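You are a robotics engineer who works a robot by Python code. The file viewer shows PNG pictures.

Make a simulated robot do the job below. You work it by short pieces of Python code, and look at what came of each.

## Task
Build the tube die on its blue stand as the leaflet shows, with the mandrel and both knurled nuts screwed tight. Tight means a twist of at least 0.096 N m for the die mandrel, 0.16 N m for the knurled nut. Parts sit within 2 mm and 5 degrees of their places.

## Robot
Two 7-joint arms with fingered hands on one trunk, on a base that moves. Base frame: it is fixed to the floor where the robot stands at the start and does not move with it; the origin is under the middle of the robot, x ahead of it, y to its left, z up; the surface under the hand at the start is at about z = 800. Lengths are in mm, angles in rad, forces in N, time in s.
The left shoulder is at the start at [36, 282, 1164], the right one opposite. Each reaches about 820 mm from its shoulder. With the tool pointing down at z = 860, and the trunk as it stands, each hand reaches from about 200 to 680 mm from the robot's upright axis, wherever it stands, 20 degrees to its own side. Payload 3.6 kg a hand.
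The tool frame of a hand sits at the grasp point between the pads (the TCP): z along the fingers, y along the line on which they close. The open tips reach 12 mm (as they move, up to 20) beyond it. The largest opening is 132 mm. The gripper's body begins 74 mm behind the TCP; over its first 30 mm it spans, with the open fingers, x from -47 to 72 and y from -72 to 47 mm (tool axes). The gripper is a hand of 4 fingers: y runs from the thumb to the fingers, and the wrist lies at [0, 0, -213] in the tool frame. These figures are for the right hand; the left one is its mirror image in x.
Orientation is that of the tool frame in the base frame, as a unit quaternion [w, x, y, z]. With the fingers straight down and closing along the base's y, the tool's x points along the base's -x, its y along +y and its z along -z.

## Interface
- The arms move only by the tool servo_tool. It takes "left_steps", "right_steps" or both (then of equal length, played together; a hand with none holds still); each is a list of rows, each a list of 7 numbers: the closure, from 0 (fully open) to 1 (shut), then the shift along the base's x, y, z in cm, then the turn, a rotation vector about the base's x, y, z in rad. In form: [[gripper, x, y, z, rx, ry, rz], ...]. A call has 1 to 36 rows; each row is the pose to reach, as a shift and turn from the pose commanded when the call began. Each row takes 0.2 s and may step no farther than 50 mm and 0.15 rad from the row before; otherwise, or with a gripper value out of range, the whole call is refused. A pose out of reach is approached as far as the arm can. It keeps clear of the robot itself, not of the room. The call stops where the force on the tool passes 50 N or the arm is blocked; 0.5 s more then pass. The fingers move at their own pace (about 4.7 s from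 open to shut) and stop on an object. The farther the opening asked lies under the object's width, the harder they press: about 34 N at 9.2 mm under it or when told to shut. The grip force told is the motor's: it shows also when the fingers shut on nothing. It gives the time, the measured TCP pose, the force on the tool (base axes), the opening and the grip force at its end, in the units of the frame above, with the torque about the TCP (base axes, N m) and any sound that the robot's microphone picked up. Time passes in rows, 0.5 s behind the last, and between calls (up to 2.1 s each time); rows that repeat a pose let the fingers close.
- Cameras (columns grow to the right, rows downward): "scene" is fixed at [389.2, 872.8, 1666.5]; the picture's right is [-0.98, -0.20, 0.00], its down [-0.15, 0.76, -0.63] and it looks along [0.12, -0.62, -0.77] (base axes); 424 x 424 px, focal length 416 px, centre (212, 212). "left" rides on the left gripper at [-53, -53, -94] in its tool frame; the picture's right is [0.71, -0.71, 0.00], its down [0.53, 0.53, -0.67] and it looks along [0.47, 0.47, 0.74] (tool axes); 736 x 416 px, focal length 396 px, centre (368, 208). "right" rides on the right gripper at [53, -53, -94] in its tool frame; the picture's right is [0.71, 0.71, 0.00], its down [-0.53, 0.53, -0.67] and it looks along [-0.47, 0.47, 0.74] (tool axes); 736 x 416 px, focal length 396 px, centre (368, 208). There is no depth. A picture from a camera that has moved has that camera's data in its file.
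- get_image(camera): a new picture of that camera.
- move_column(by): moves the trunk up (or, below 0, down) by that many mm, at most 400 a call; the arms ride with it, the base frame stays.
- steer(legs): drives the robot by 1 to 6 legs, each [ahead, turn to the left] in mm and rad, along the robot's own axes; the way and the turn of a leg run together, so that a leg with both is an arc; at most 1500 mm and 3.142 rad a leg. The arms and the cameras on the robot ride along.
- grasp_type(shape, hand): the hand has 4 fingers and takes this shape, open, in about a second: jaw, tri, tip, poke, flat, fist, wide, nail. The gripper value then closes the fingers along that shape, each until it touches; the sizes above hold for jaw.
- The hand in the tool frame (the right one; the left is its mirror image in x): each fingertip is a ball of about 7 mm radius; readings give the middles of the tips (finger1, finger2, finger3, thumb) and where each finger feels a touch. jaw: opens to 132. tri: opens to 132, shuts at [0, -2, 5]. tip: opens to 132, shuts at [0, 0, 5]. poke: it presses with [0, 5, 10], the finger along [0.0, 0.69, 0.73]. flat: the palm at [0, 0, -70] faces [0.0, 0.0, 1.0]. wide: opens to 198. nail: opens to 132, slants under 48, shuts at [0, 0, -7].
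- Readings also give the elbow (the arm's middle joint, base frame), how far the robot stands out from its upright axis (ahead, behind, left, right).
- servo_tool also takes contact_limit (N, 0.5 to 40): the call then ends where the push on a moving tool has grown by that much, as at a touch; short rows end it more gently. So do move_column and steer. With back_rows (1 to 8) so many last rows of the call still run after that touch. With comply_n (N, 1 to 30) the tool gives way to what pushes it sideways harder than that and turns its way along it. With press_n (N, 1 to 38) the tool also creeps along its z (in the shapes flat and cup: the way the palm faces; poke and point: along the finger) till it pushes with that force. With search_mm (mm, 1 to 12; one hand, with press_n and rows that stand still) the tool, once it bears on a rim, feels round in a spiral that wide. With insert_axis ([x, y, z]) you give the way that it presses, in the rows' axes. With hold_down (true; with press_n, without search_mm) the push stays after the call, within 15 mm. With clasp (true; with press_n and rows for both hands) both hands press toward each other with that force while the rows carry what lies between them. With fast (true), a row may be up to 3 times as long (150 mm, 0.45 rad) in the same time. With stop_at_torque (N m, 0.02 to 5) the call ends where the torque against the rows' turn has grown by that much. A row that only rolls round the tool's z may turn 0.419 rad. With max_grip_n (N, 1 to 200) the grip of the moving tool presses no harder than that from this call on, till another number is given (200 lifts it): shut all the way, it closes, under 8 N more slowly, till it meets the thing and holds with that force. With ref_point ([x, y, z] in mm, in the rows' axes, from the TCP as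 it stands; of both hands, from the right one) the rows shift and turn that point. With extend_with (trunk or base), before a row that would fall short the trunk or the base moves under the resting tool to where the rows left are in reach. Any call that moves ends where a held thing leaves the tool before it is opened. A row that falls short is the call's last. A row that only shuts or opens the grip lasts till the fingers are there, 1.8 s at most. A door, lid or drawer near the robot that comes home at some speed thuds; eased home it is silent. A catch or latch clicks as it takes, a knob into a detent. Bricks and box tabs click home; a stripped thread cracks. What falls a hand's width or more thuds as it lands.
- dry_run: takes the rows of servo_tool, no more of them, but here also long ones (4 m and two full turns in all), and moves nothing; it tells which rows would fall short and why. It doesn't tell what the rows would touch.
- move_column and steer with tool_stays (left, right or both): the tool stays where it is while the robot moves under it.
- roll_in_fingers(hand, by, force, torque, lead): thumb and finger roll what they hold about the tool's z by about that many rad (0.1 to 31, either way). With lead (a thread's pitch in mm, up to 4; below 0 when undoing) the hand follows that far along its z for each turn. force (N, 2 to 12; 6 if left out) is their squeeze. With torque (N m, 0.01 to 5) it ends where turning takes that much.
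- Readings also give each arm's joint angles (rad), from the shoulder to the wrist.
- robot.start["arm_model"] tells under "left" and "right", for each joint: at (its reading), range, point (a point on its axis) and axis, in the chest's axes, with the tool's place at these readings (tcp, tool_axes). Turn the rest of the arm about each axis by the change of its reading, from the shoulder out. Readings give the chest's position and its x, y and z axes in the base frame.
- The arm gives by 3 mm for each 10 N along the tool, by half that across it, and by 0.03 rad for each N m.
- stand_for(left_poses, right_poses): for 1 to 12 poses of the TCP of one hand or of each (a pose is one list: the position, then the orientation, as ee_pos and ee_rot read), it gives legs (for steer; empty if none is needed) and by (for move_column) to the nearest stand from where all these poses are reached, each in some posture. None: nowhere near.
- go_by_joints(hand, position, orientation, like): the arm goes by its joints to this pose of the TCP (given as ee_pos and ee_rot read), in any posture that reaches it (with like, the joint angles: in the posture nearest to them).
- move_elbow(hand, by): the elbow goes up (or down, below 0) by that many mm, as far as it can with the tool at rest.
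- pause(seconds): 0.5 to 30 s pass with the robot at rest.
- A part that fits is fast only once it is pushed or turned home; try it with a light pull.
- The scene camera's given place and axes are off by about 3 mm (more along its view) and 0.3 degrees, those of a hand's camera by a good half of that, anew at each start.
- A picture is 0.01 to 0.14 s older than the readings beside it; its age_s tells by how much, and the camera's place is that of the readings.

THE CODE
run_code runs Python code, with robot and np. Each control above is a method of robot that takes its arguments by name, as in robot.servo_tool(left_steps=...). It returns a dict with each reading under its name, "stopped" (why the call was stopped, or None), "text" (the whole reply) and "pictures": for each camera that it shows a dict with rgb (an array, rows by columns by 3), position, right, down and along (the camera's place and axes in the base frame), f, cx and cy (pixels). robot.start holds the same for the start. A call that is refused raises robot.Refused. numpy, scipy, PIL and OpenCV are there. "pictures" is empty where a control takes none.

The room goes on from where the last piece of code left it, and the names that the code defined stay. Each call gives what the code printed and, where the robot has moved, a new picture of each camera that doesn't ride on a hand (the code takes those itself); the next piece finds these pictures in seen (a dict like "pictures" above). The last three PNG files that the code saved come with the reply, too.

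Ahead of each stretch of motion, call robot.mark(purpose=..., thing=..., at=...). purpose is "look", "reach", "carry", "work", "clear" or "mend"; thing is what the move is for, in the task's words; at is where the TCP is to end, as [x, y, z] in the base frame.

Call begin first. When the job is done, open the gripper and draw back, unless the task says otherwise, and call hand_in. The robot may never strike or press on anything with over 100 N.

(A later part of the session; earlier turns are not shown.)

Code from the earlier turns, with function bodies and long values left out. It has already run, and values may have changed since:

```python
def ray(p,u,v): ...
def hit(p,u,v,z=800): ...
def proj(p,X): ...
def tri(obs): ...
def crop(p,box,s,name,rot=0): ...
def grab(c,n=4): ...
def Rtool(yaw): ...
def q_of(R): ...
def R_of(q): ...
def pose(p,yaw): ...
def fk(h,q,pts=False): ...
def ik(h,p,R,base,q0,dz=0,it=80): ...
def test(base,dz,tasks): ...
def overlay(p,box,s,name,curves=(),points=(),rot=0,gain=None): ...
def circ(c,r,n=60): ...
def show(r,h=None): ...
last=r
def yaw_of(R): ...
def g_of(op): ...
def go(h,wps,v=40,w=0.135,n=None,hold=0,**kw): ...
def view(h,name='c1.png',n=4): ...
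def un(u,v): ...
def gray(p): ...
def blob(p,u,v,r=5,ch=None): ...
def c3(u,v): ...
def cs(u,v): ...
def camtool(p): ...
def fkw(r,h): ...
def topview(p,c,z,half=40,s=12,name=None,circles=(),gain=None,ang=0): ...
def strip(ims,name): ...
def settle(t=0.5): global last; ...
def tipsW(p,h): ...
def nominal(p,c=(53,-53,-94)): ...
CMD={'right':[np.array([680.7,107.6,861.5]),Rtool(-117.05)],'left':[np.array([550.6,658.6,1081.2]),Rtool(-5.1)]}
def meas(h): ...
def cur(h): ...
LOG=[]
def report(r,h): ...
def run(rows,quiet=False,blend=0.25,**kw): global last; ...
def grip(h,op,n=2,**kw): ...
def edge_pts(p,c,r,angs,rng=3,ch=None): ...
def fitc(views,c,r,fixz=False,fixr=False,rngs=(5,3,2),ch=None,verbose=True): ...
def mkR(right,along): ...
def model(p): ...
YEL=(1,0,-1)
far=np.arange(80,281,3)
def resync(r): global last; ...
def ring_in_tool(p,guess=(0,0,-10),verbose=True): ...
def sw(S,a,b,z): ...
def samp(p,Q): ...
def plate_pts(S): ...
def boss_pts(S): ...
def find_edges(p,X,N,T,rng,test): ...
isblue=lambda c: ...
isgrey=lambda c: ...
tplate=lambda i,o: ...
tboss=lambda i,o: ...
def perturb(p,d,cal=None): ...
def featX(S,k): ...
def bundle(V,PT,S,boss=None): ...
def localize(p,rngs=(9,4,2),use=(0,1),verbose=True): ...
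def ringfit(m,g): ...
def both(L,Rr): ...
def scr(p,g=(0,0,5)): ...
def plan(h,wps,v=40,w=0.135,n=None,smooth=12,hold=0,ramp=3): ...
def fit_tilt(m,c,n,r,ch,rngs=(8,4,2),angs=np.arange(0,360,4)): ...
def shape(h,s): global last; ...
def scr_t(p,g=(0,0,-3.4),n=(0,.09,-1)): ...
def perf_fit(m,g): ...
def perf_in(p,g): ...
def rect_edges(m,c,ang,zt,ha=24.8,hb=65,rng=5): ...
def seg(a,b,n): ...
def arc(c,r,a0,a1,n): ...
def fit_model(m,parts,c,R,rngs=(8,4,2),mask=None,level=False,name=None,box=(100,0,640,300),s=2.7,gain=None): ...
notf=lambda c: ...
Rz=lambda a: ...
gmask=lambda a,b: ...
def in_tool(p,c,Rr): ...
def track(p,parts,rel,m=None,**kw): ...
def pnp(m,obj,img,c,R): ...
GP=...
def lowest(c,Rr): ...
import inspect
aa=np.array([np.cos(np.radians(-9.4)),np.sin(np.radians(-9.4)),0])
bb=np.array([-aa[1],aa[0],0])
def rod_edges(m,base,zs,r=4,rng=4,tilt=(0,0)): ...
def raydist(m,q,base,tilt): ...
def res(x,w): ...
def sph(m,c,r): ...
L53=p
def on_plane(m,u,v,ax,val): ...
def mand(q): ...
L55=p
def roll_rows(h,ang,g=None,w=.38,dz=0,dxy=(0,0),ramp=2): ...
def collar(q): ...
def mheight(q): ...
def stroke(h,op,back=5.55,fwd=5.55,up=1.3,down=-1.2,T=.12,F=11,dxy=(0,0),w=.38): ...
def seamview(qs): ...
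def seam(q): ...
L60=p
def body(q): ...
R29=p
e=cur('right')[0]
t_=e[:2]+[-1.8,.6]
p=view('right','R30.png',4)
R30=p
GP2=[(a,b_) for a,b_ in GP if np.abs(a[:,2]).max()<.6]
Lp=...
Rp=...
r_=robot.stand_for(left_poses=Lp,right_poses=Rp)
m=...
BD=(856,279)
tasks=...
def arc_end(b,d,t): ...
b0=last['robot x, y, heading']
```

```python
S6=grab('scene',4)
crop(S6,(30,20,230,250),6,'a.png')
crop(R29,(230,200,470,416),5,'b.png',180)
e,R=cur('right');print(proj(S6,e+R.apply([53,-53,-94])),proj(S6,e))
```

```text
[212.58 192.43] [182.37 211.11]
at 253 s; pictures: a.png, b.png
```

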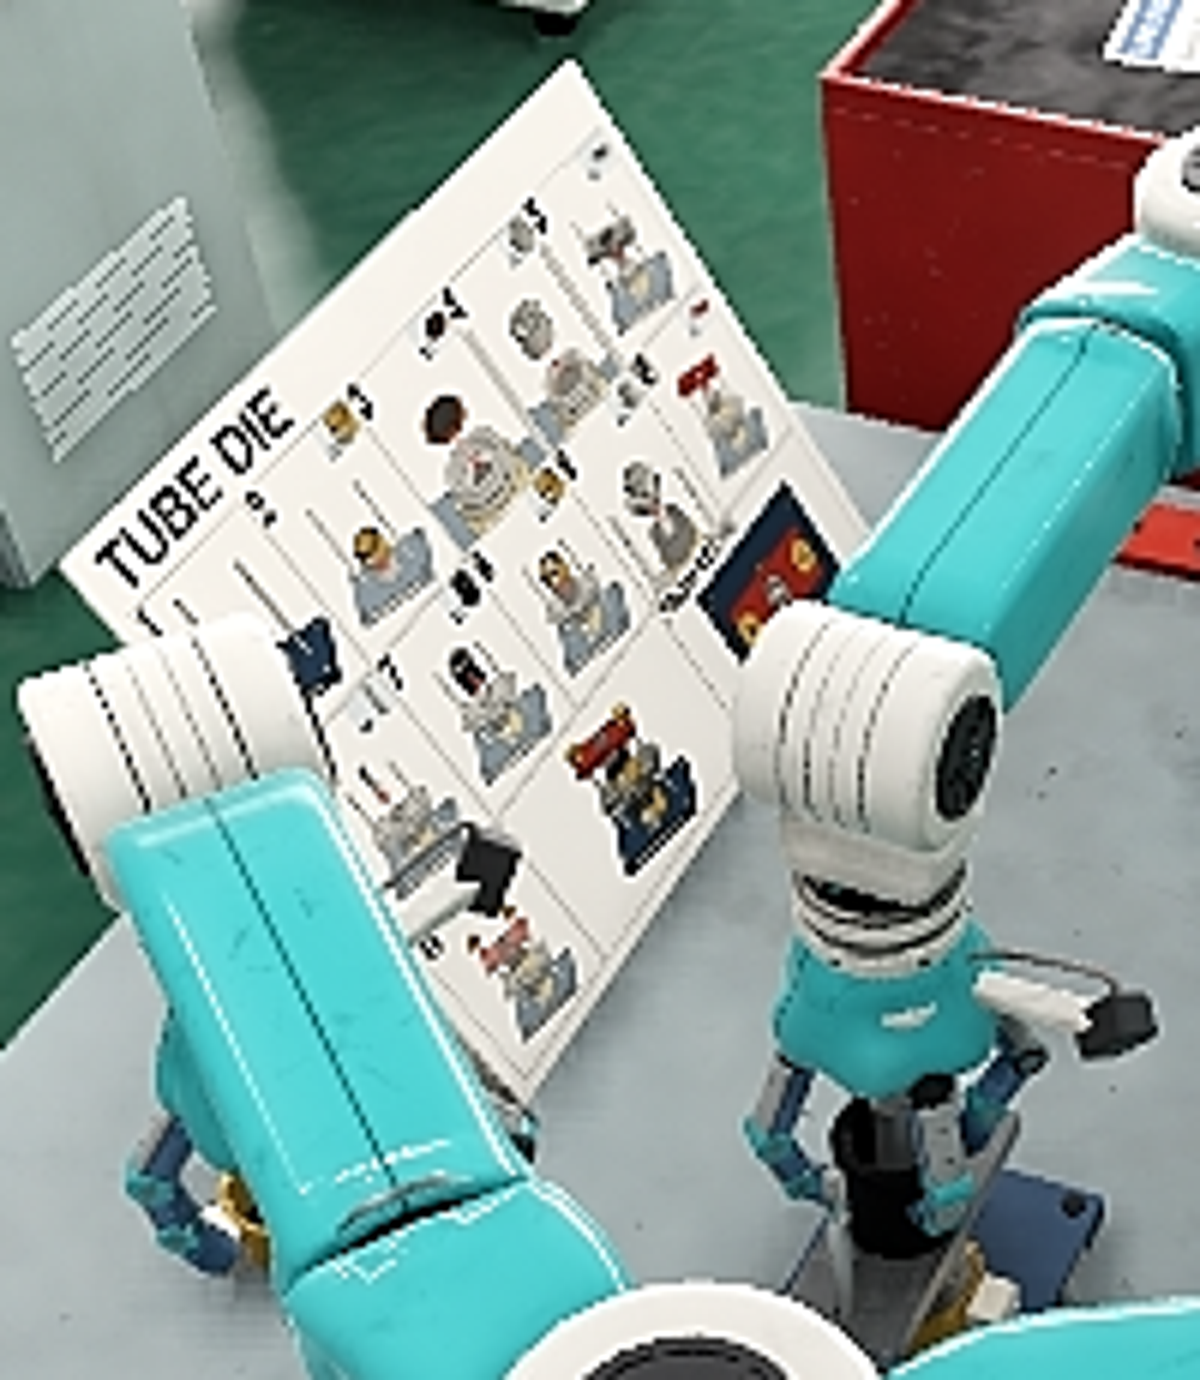

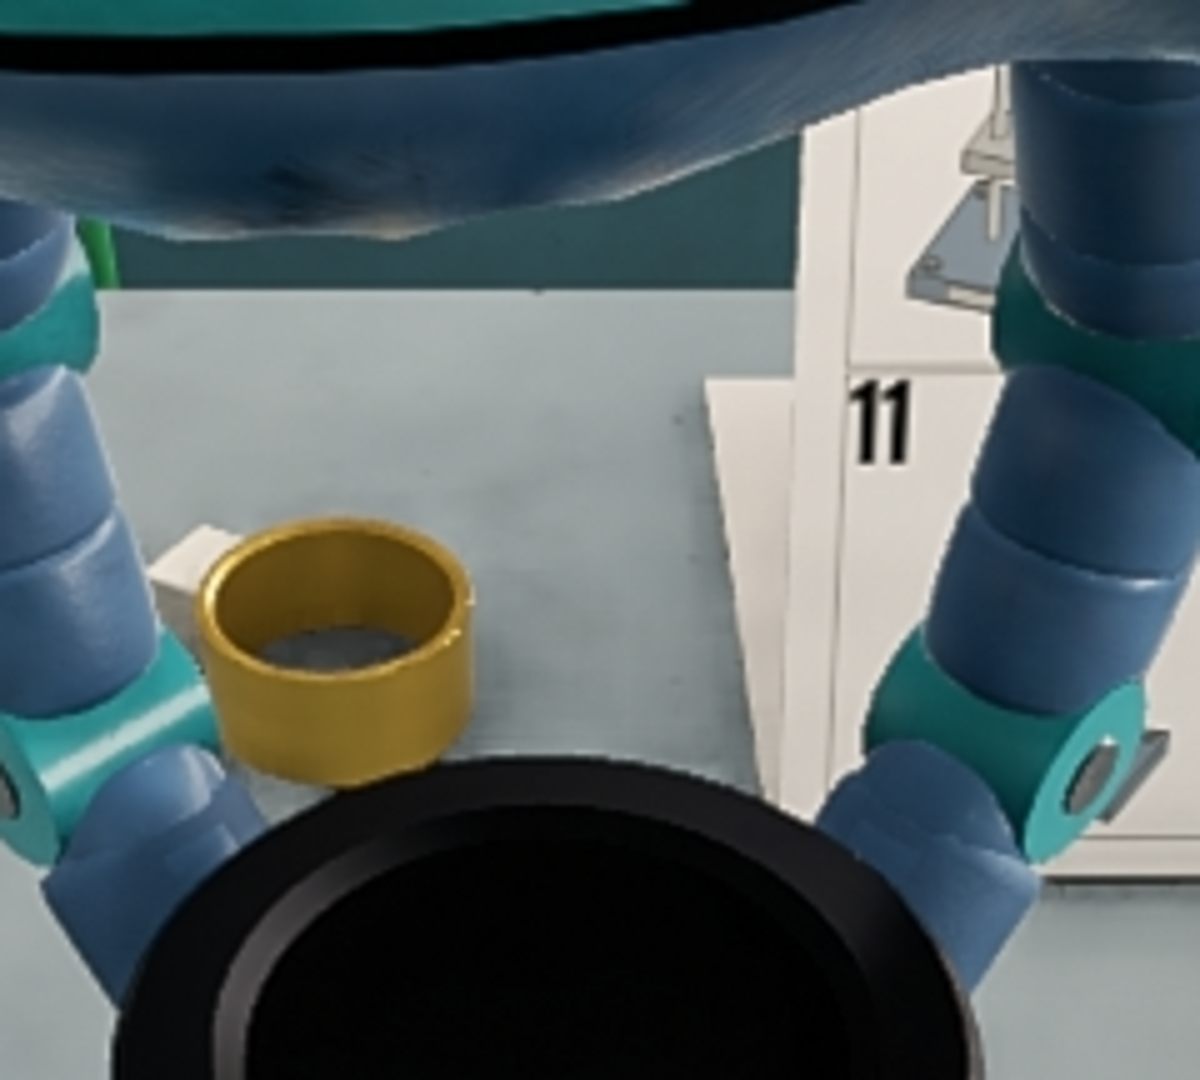

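```python
m=model(R30);c0=hit(m,*un(853,249),801);c1=hit(model(R29),*un(814,152),803);print(c0,c1,(c1-c0)@bb)
def onb(q,u,v,off=0):
    d=ray(q,u,v);o=q['position']-off;return o+d*((c0-o)@bb)/(d@bb)
top=onb(S6,30+60/6,20+566/6,np.array([5.7,3.9,0]));print(top,(top-c0)@aa)
B=np.array([853,280,824.])
for yw in (-84,-90):
    cam=B+Rtool(yw).apply([-60,-60,-100]);print('band ab',(B-c0)@aa,(B-c0)@bb,'cam',(cam-c0)@aa,(cam-c0)@bb,cam[2],'leaf a there',(cam[2]-801)/(top[2]-801)*((top-c0)@aa))
m=model(R29)
for u,v in ((207,526),(146,574)):
    print(hit(m,470-u/5,416-v/5,826))
```

```text
[780.9  201.06 801.  ] [967.29 170.7  803.  ] 0.4912708570114492
[ 928.51  176.63 1063.12] 149.61821369918746
band ab 58.243627149721014 89.65270951803645 cam 16.331269944882898 15.873618214781311 924.0 leaf a there 70.20858683355009
band ab 58.243627149721014 89.65270951803645 cam 8.84885518780018 20.658822087120946 924.0 leaf a there 70.20858683355009
[885.76 304.11 826.  ]
[869.78 318.15 826.  ]
at 253 s; pictures: none, as the robot has not moved
```

```python
e=cur('right')[0]
robot.mark(purpose='clear',thing='black die body',at=[393,105,900])
g=g_of(62)
rows=plan('right',[(e+[0,0,20],None,62),(e+[0,0,80],None,62),((510,235,995),-52,62),((393,105,890),-44.7,62)],v=[15,30,38,38])
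for row in rows: row[0]=g
r=run({'right':[[g,0,0,-.05,0,0,0]]+rows})
robot.mark(purpose='reach',thing='second heater band',at=[853,280,824])
resync(robot.steer(legs=[[32,-.17]]))
p=view('left','L62.png',3);L62=p
p=view('right','R31.png',3);R31=p
```

```text
right t 257.6 stop None pos [391.3, 105.3, 890.1] est [392.6 105.1 890. ] yaw -44.9 z [-1.  3.] F [0.2, -0.3, -1.3] T [-0.01, -0.05, 0.02] op 63.3 gf 0.0 q [1.255, 0.618, -1.351, 2.403, 1.293, -1.607, 1.134]
   tips [[38.4, 0.5, 5.2], [-0.1, 37.2, 5.2], [-37.7, -0.3, 4.7], [-0.1, -37.4, 5.5]]
t 259.2 stop None base [196.3, 229.8, -0.256] trunk [-436.0, 240.0] L [789.1, 310.0, 984.2] [617.1, 542.5, 1176.8] R [400.6, 71.2, 887.8] [422.6, -216.3, 1103.0] None
at 259 s; pictures: scene, L62.png, R31.png
```

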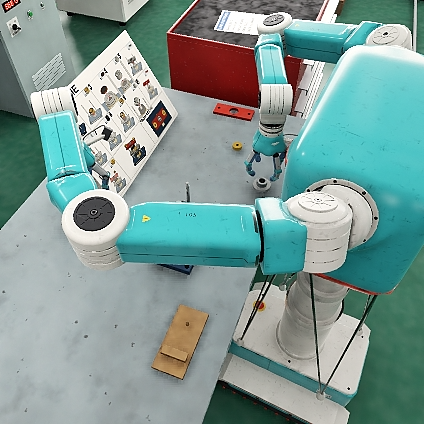

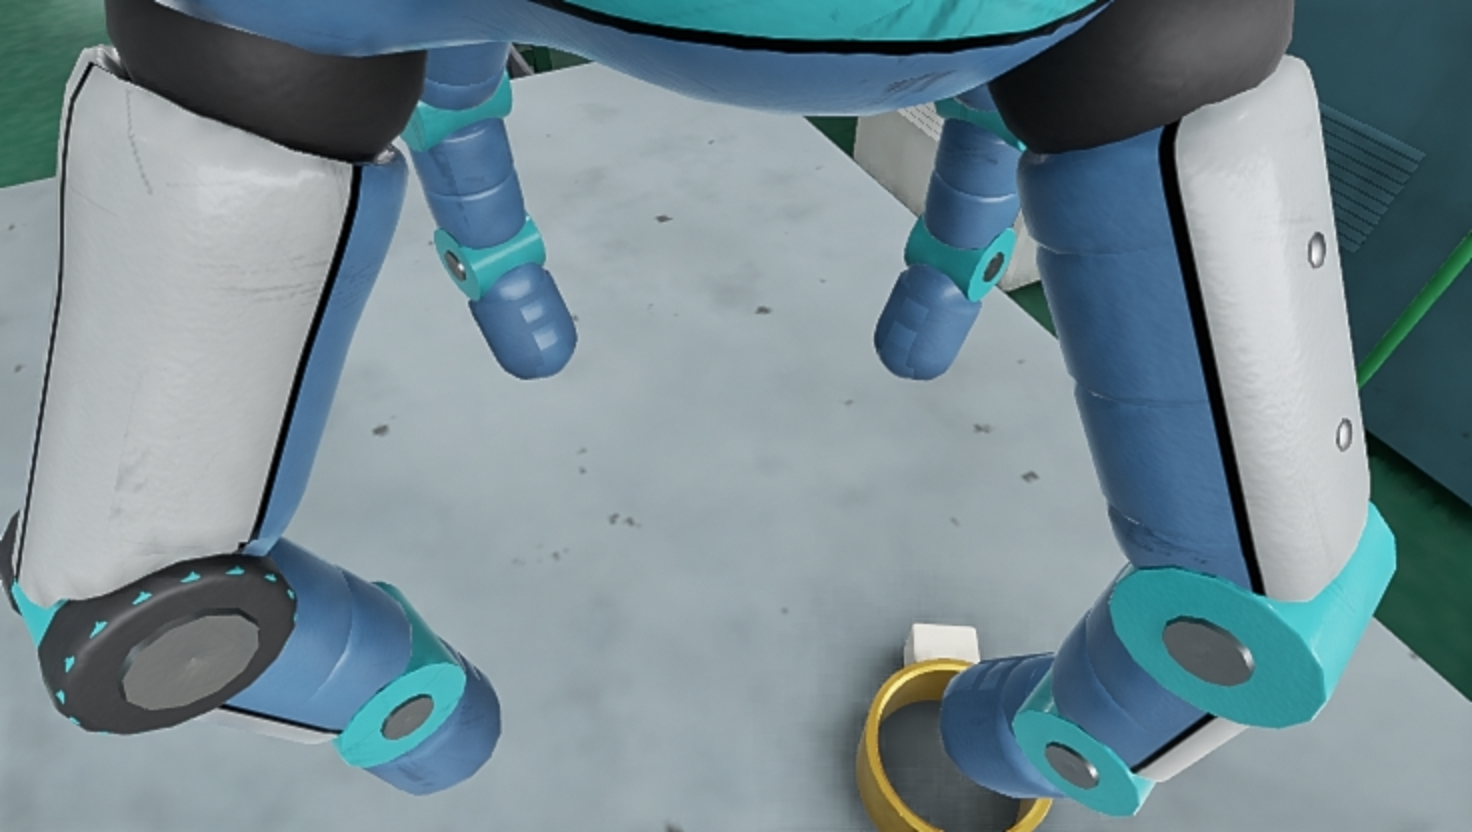

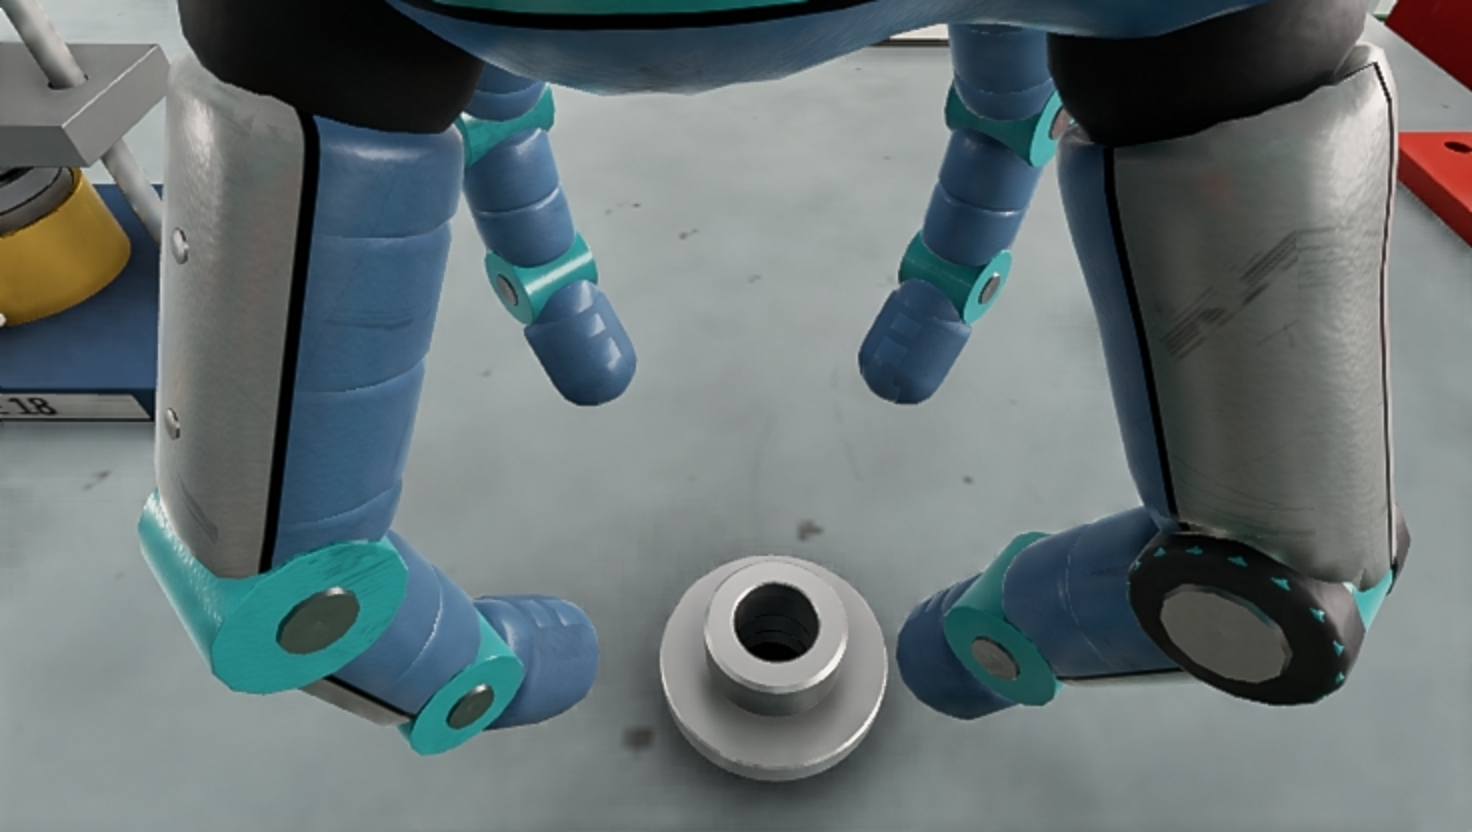

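```python
m=model(L62)
x=fitc([(m,np.arange(190,340,3))],[854,281,828.5],29.5,fixz=True,fixr=True,ch=YEL,rngs=(8,4,2))
A,B_=hit(m,*un(915,625),826),hit(m,*un(976,627),826);d=(A+B_)/2-x[:3];print(A,B_,np.degrees(np.arctan2(d[1],d[0])),np.degrees(np.arctan2(*(A-B_)[1::-1]))-90)
overlay(m,(180,0,340,130),7,'a.png',[circ(x[:3],29.5)],rot=180)
rows=plan('left',[((835,292,900),-84,80),((853,281,865),-84,78),((853,281,821),-84,74)],v=[30,20,12])
print(robot.dry_run(left_steps=rows)['text'])
test(last['robot x, y, heading'],0,{'left':tasks['left']})
```

```text
fit [853.61 276.41 828.5   29.5 ] med 0.28 n 46
[872.87 315.22 826.  ] [889.33 302.1  826.  ] 49.56151952553017 51.450865594456104
every row is in reach
left fingertips at the last pose, as now bent (base frame): [[858.0, 232.0, 817.0], [902.0, 286.0, 817.0], [848.0, 330.0, 817.0], [804.0, 276.0, 817.0]]
left band -84 [ 1.36  0.32 -1.36  0.38 -1.56  1.33 -2.47] 0.0 0.0 [ 604.  405. 1105.]
left band up -84 [ 1.46  0.45 -1.47  0.61 -1.44  1.38 -2.35] 0.0 0.0 [ 618.  436. 1144.]
left band pl 35.6 [ 1.54  0.89 -1.59  2.14 -1.62  1.26  0.86] 0.0 0.0 [ 614.  559. 1209.]
left over 35.6 [ 1.79  0.99 -1.56  2.16 -1.34  1.3   0.78] 0.0 0.0 [ 595.  566. 1284.]
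left nutA 100 [ 1.18  0.67 -1.57  2.31 -2.06  1.44  2.35] 0.0 0.0 [ 606.  532. 1079.]
left nutL 150 [ 1.72  1.13 -1.64  2.24 -1.44  1.24  2.71] 0.0 0.0 [ 583.  612. 1269.]
at 259 s; pictures: scene, a.png
```

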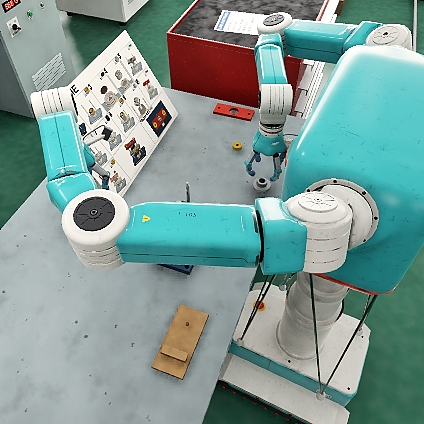

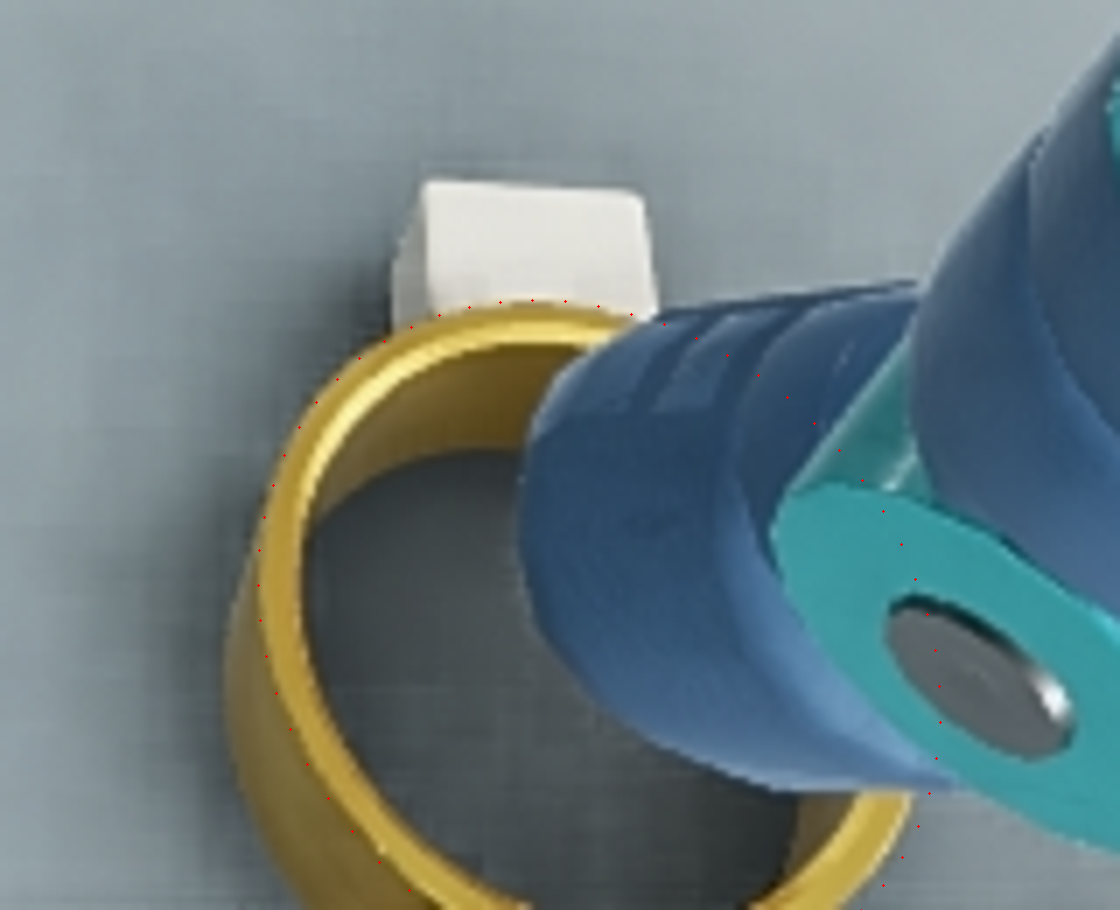

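```python
print(robot.dry_run(left_steps=plan('left',[((857,276,821),-84.5,74)],v=40))['text'])
r=go('left',[((835,292,900),-84.5,80),((854,279.5,865),-84.5,78),((854,279.5,846),-84.5,78)],v=[32,22,14])
p=view('left','L63.png',3);L63=p;m=model(p)
x=fitc([(m,far)],[854,278,828.5],29.5,fixr=True,ch=YEL,rngs=(10,4,2));e,R=m['ee'];print(R.inv().apply(x[:3]-e))
x=fitc([(m,far)],[854,278,828.5],29.5,fixz=True,ch=YEL,rngs=(10,4,2));e,R=m['ee'];print(R.inv().apply(x[:3]-e))
```

```text
every row is in reach
left fingertips at the last pose, as now bent (base frame): [[862.0, 227.0, 817.0], [906.0, 281.0, 817.0], [852.0, 325.0, 817.0], [808.0, 271.0, 817.0]]
left t 261.7 stop None pos [854.3, 278.8, 844.9] est [854.1 279.3 845.7] yaw -84.1 z [1. 4.] F [0.7, -0.1, -0.4] T [-0.02, 0.0, 0.02] op 78.3 gf 0.0 q [1.346, 0.414, -1.229, 0.576, -1.693, 1.403, -2.375]
   tips [[-45.4, -0.2, 4.4], [0.1, 44.9, 4.7], [46.5, 0.0, 5.5], [0.2, -46.4, 4.9]]
fit [854.69 278.07 827.44  29.5 ] med 0.1 n 67
[-1.33  0.48 18.28]
fit [854.25 277.53 828.5   29.23] med 0.1 n 67
[-1.83 -0.   17.22]
at 262 s; pictures: scene, L63.png
```

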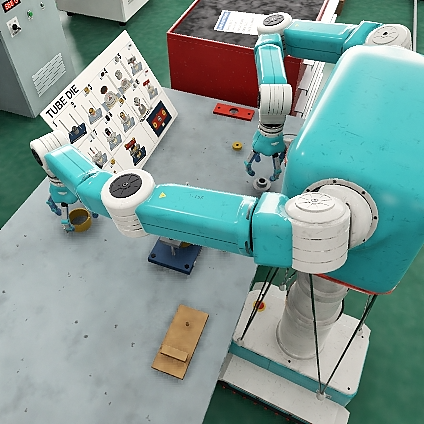

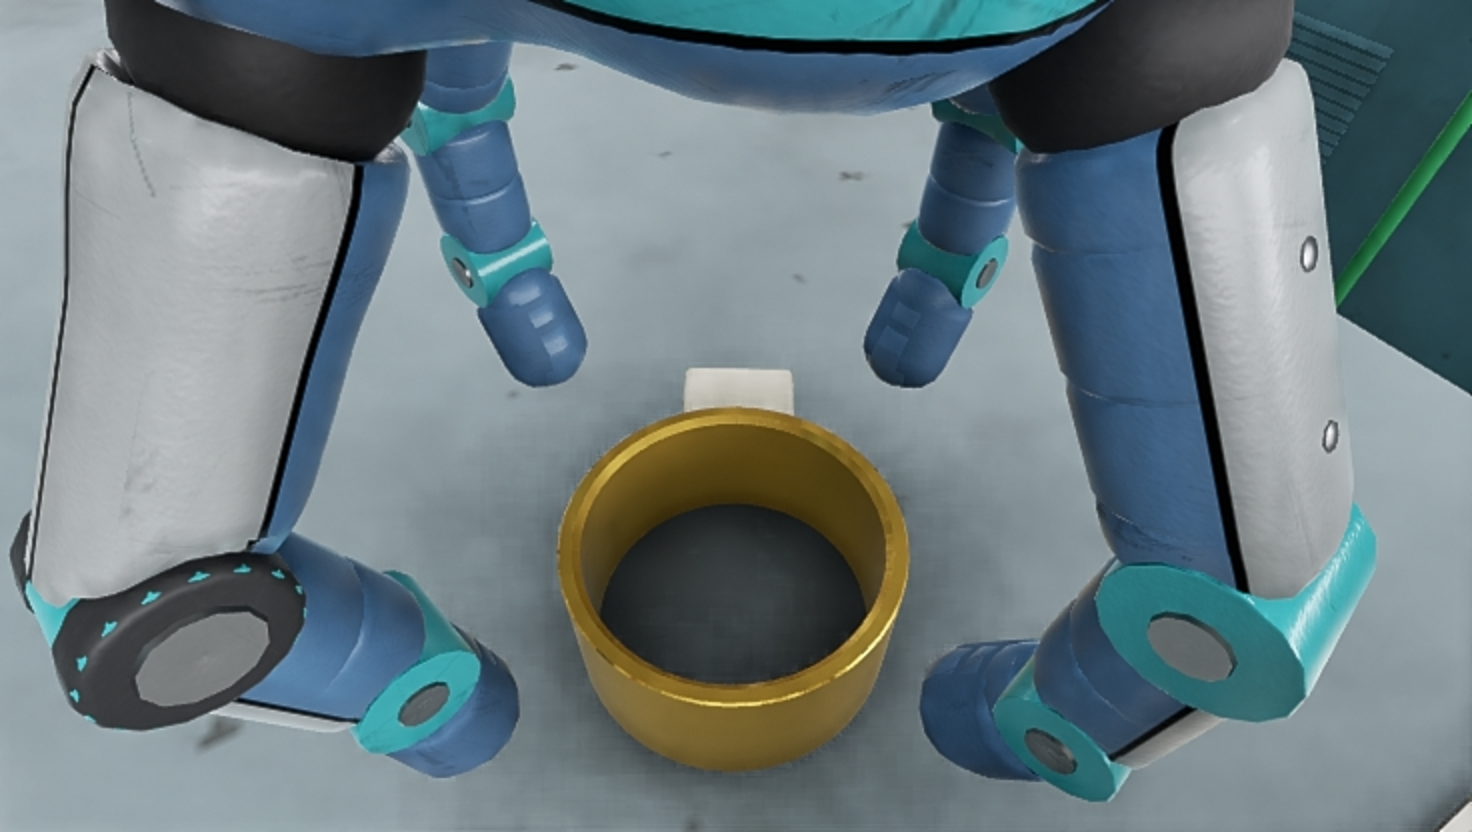

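```python
e,R=cur('left');t_=(e+R.apply([-.5,1.3,0]))[:2]
r=go('left',[(np.r_[t_,821.5],-85,72)],v=9,contact_limit=6)
if not r['stopped']:
    r=grip('left',0,n=3,max_grip_n=27)
    robot.mark(purpose='carry',thing='second heater band',at=[578.5,286,903])
    e=cur('left')[0]
    r=go('left',[(e+[-3,2,20],None,None)],v=7)
p=view('left','L64.png',3);L64=p;ring_in_tool(p,(-1,-1,-7))
```

```text
left t 263.1 stop None pos [855.4, 279.3, 822.8] est [855.4 279.  821.8] yaw -85.2 z [-3.  3.] F [-0.1, 0.5, 0.1] T [-0.04, -0.01, -0.01] op 71.4 gf 0.0 q [1.337, 0.33, -1.23, 0.41, -1.689, 1.361, -2.478]
   tips [[-41.4, -0.5, 4.3], [0.2, 41.7, 5.5], [42.3, 0.0, 5.1], [-0.5, -42.9, 5.0]]
left t 264.9 stop None pos [855.6, 279.6, 822.6] est [855.4 279.  821.8] yaw -85.2 z [-3.  3.] F [0.6, 0.2, -0.7] T [-0.01, 0.02, -0.03] op 53.3 gf 27.0 q [1.337, 0.33, -1.23, 0.412, -1.689, 1.361, -2.477]
   tips [[-31.7, -0.1, 4.9], [1.0, 32.2, 4.9], [33.5, 0.1, 5.6], [-0.3, -31.6, 3.7]]
   EXTRA {'left_mean force': [-0.04, 0.29, 0.11], 'left_touch': [[-29.1, -1.1, 5.0], [-0.7, 29.0, 4.7], [29.2, 1.2, 3.6], [0.8, -28.4, 3.6]], 'right_mean force': [0.14, 0.01, 0.2]}
left t 266.0 stop None pos [852.5, 279.7, 841.7] est [852.4 280.7 841.8] yaw -85.2 z [-1.  1.] F [-0.2, -0.3, 0.1] T [-0.01, 0.0, 0.02] op 53.3 gf 27.1 q [1.342, 0.412, -1.232, 0.572, -1.689, 1.4, -2.393]
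   tips [[-31.7, -0.1, 4.9], [1.0, 32.2, 4.9], [33.5, 0.1, 5.6], [-0.3, -31.6, 3.7]]
   EXTRA {'left_touch': [[-29.2, -1.0, 4.8], [-0.3, 29.0, 4.7], [29.0, 0.9, 3.9], [0.6, -28.8, 4.0]]}
fit [851.68 280.13 847.72  29.5 ] med 0.2 n 67
ring top in tool [-0.5  -0.81 -5.92]
at 266 s; pictures: scene, L64.png
```

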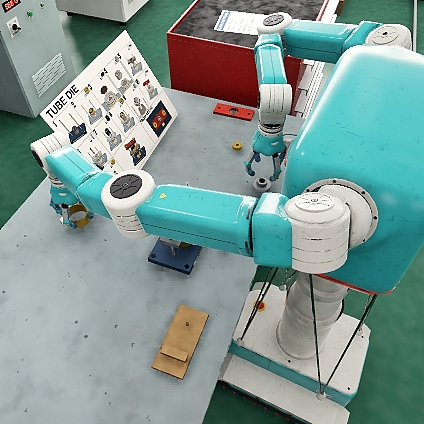

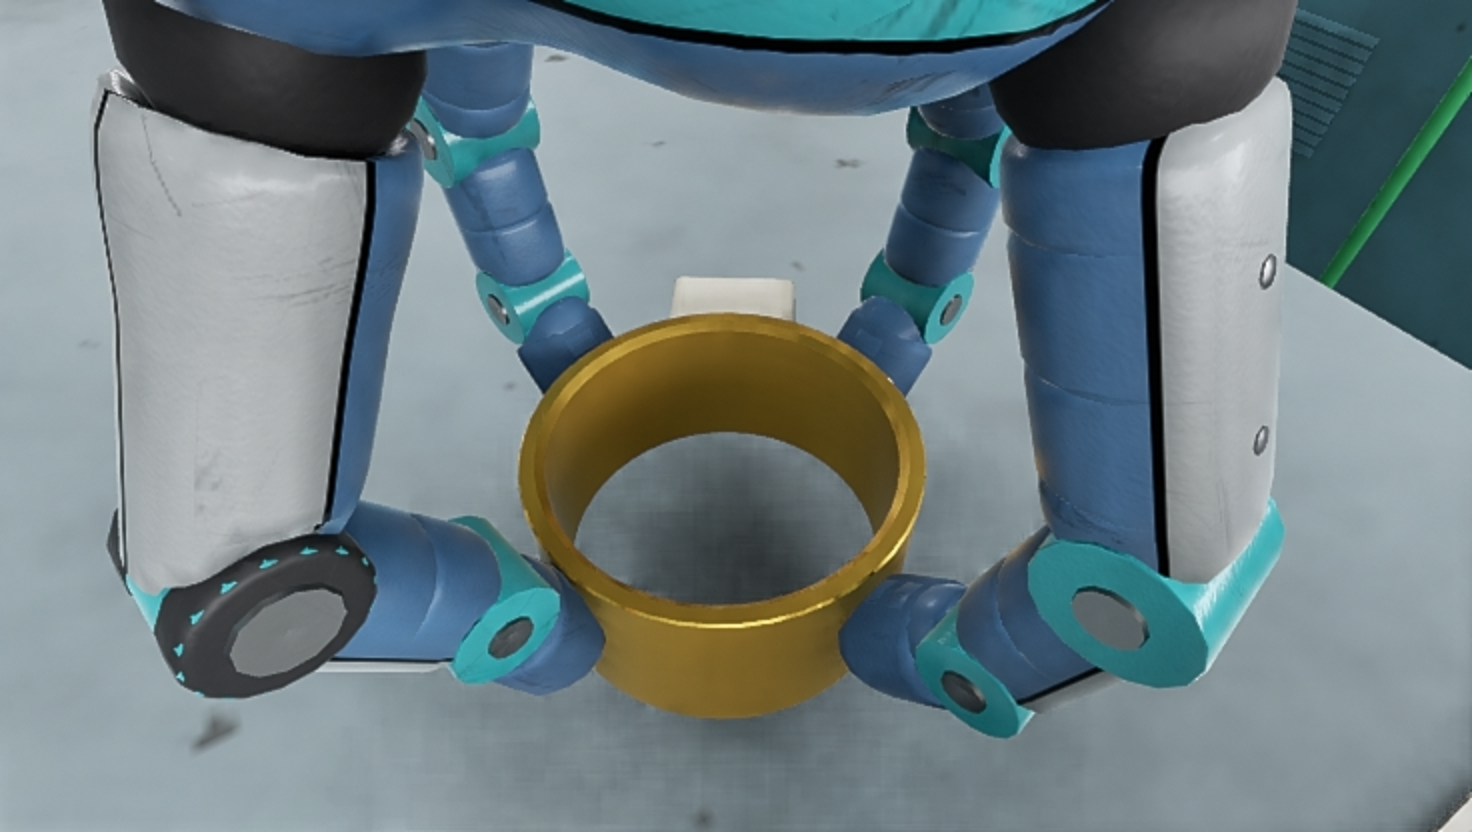

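```python
rows=plan('left',[((815,292,890),-65,None),((680,285,997),20,None),((590,285,999),37.8,None),((578.6,286,988),37.8,None),((578.6,286,962),37.8,None)],v=[22,24,22,14,12],w=.11)
print(len(rows),robot.dry_run(left_steps=rows)['text'])
r=run({'left':rows})
p=view('left','L65.png',4);L65=p;m=model(p);e,R=m['ee']
xt,xb=ringfit(m,e+R.apply([-.5,-.8,-6]))
```

```text
28 every row is in reach
left fingertips at the last pose, as now bent (base frame): [[604.0, 306.0, 958.0], [558.0, 312.0, 958.0], [553.0, 266.0, 958.0], [598.0, 261.0, 959.0]]
left t 272.1 stop None pos [577.8, 284.8, 963.3] est [578.4 285.7 962.3] yaw 37.8 z [-4.  5.] F [0.2, 0.6, -0.2] T [0.04, -0.02, 0.01] op 53.3 gf 27.2 q [1.288, 0.874, -1.084, 2.155, -1.602, 1.676, 0.867]
   tips [[-31.7, -0.1, 4.9], [0.5, 32.1, 4.5], [32.3, -0.3, 4.1], [-0.3, -31.6, 3.7]]
   EXTRA {'left_touch': [[-29.6, -1.9, 5.5], [-1.2, 29.5, 3.9], [28.6, 1.3, 3.3], [0.9, -28.8, 3.9]]}
fit [579.13 285.33 968.19  29.5 ] med 0.2 n 67
fit [580.07 285.32 942.77  25.8 ] med 0.09 n 47
at 272 s; pictures: scene, L65.png
```

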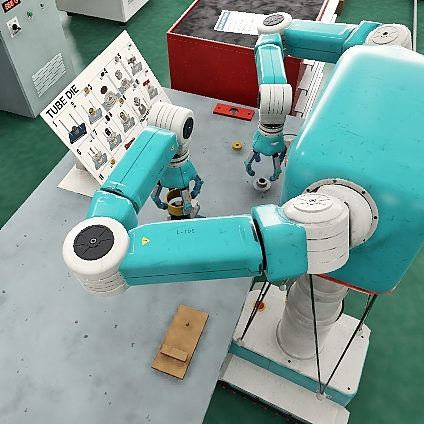

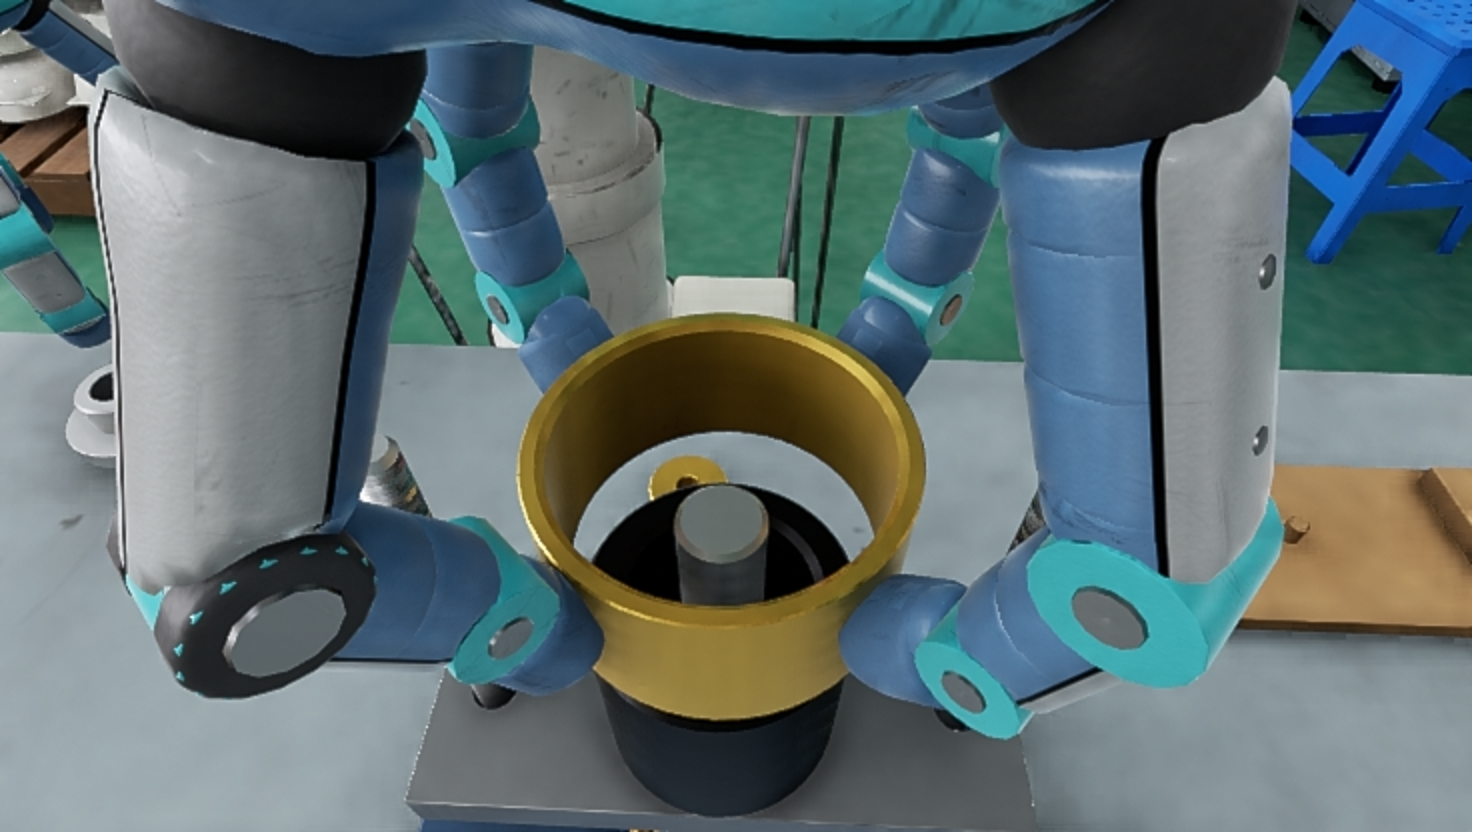

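```python
ang=np.r_[np.arange(120,152,2),np.arange(208,241,2),np.arange(-20,21,3)]
x1=fitc([(m,ang)],[580,285,928],25,fixr=True,rngs=(5,3,1.5))
x2=fitc([(m,np.arange(-55,56,3))],[580,285,884],25,fixr=True,fixz=True,rngs=(5,3,1.5))
x3=fitc([(m,None)],[579.5,285,952],7.6,fixz=True,rngs=(5,3,1.5))
cG,RG=fit_model(m,GP2,[580.5,285,883],Rz(-9.8),mask=gmask,rngs=(8,4,2),level=True)
overlay(m,(250,0,500,280),4.5,'a.png',[circ(x1[:3],25),circ(xb[:3],25.8),circ(x2[:3],25),circ(x3[:3],x3[3])],rot=180,gain=.6)
```

```text
fit [577.52 284.66 924.26  25.  ] med 0.2 n 46
fit [581.63 284.18 884.    25.  ] med 0.1 n 37
fit [581.63 284.75 952.     7.58] med 0.1 n 114
model [581.1  284.52 881.5 ] ang -9.47 normal(deg) [0. 0.] med 0.30 n 66
at 272 s; pictures: a.png
```

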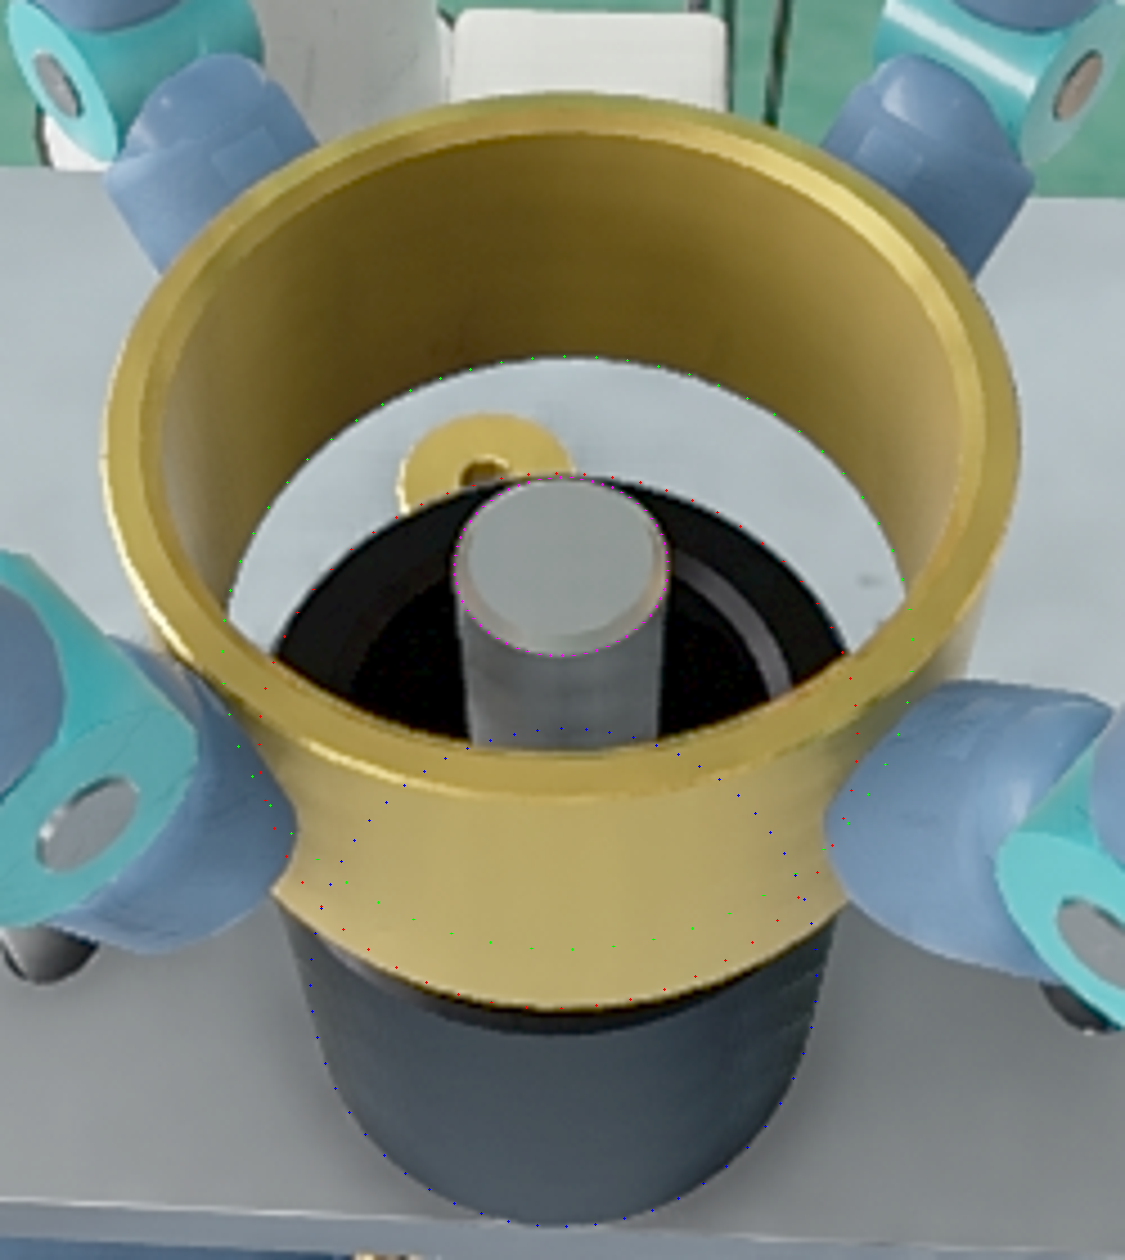

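```python
x1=fitc([(m,np.r_[np.arange(124,152,2),np.arange(208,237,2)])],[580.3,284.4,927.3],25,fixr=True,fixz=True,rngs=(4,2,1.5))
x1b=fitc([(m,np.arange(-20,21,2))],[581,284.4,927.3],25,fixr=True,fixz=True,rngs=(1.5,1.2))
e=cur('left')[0];t_=e[:2]+[.6,-.9]
r=go('left',[(np.r_[t_,954],None,None),(np.r_[t_,940],None,None),(np.r_[t_,910],None,None),(np.r_[t_,898],None,None)],v=[3,3,6,3],contact_limit=6)
p=view('left','L66.png',4);L66=p;ring_in_tool(p,(-1,-1,-7))
```

```text
fit [580.05 284.42 927.3   25.  ] med 0.1 n 29
fit [580.7  284.44 927.3   25.  ] med 0.1 n 21
left t 276.7 stop stopped in row 20 (left hand): the force on the tool changed by as much as was asked; the commanded pose now lies on the row's line, as far along as the tool got pos [579.3, 286.4, 902.8] est [579.1 285.2 902.8] yaw 37.8 z [-3.  3.] F [0.1, -1.0, 0.1] T [-0.04, -0.02, 0.02] op 53.6 gf 27.8 q [1.183, 0.845, -1.171, 2.133, -1.758, 1.602, 0.841]
   tips [[-31.7, -0.1, 4.9], [0.5, 32.1, 4.5], [32.3, -0.3, 4.1], [-0.3, -31.6, 3.7]]
   EXTRA {'left_touch': [[-29.5, -1.5, 4.6], [-1.7, 29.2, 3.3], [29.2, 1.3, 3.3], [0.6, -29.4, 5.0]], 'stopped in row 20 (left hand)': "the force on the tool changed by as much as was asked; the commanded pose now lies on the row's line, as far along as the tool got"}
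fit [579.45 284.87 909.12  29.5 ] med 0.17 n 16
ring top in tool [-0.1  -0.47 -6.32]
at 277 s; pictures: scene, L66.png
```

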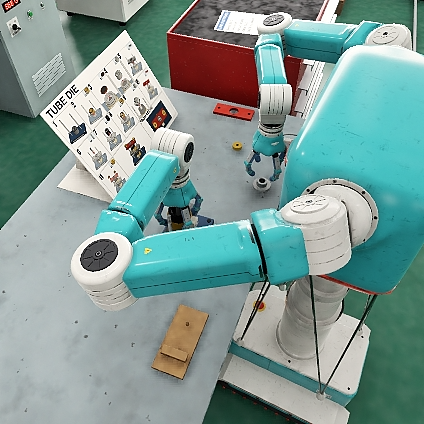

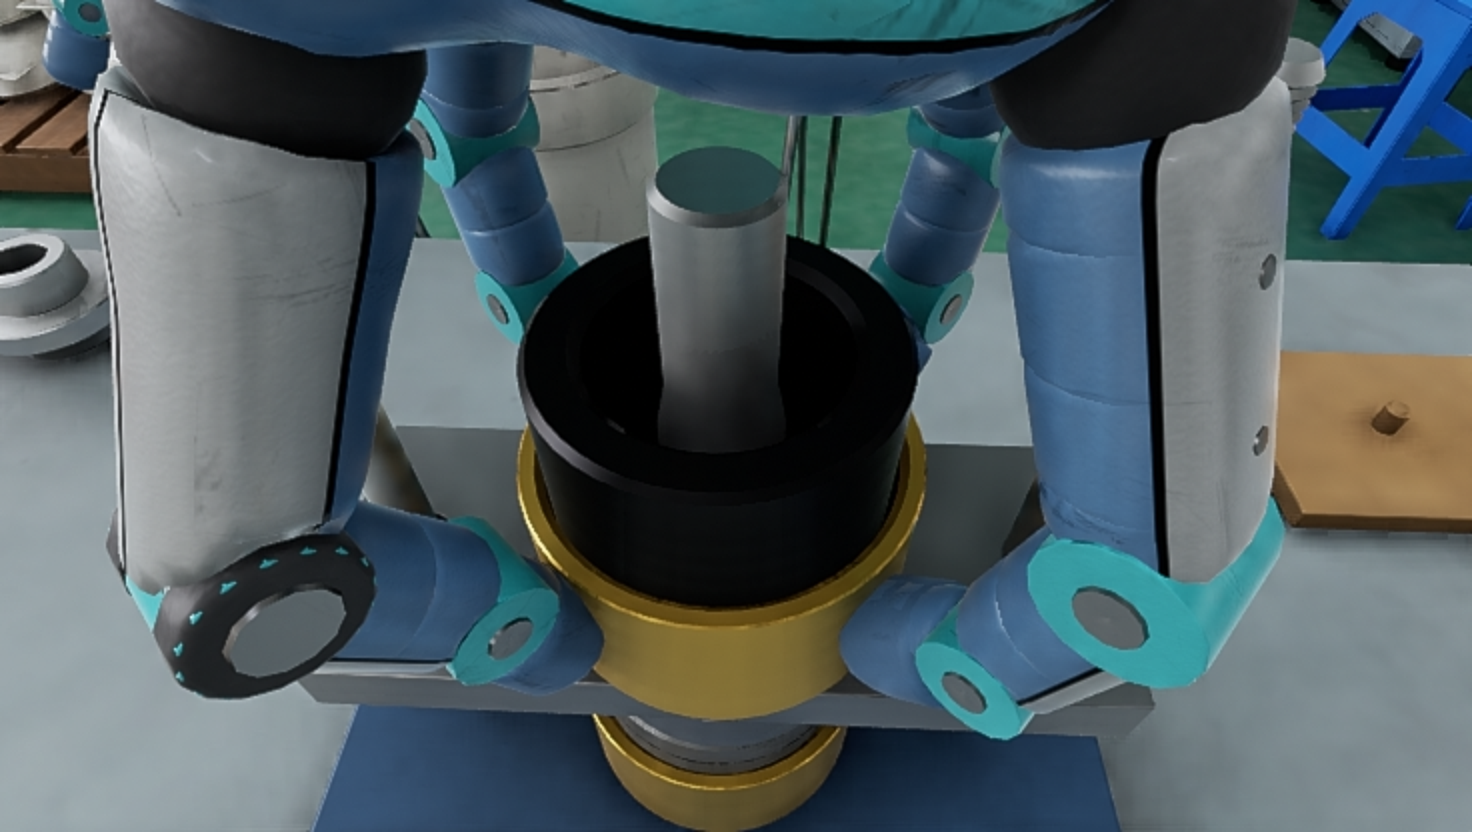

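```python
print([x['right_ee_pos'] for x in LOG[-7:]])
CMD['right'][0]=np.mean([x['right_ee_pos'] for x in LOG[-5:]],0)
p=view('right','R32.png',4);R32=p;m=model(p)
f1=fitc([(m,np.r_[np.arange(80,140,3),np.arange(220,281,3)])],hit(m,*un(774,660),816),25,fixr=True,rngs=(6,3,2))
for z in (829,831):
    n1=fitc([(m,None)],hit(m,*un(776,620),z),9.2,fixz=True,rngs=(4,2))
n2=fitc([(m,np.arange(-80,81,4))],n1[:3]-[0,0,1],15,fixz=True,rngs=(2,1.5))
overlay(m,(280,10,420,160),8,'a.png',[circ(f1[:3],25),circ(n1[:3],n1[3]),circ(n2[:3],n2[3]),circ(f1[:3]+[0,0,1],n2[3]),circ(f1[:3]-[0,0,7],25)],rot=180)
crop(L55,(0,160,100,250),10,'b.png',180)
```

```text
[[400.6, 71.2, 887.8], [401.1, 71.2, 887.7], [401.1, 71.1, 887.7], [400.0, 70.8, 890.2], [400.0, 70.7, 890.1], [399.8, 70.8, 890.2], [399.6, 70.8, 890.2]]
fit [401.14  63.79 818.47  25.  ] med 0.12 n 41
fit [403.02  63.31 829.     9.17] med 0.16 n 120
fit [402.01  63.59 831.     9.05] med 0.16 n 120
fit [402.14  63.69 830.    15.21] med 0.1 n 41
at 277 s; pictures: R32.png, a.png, b.png
```

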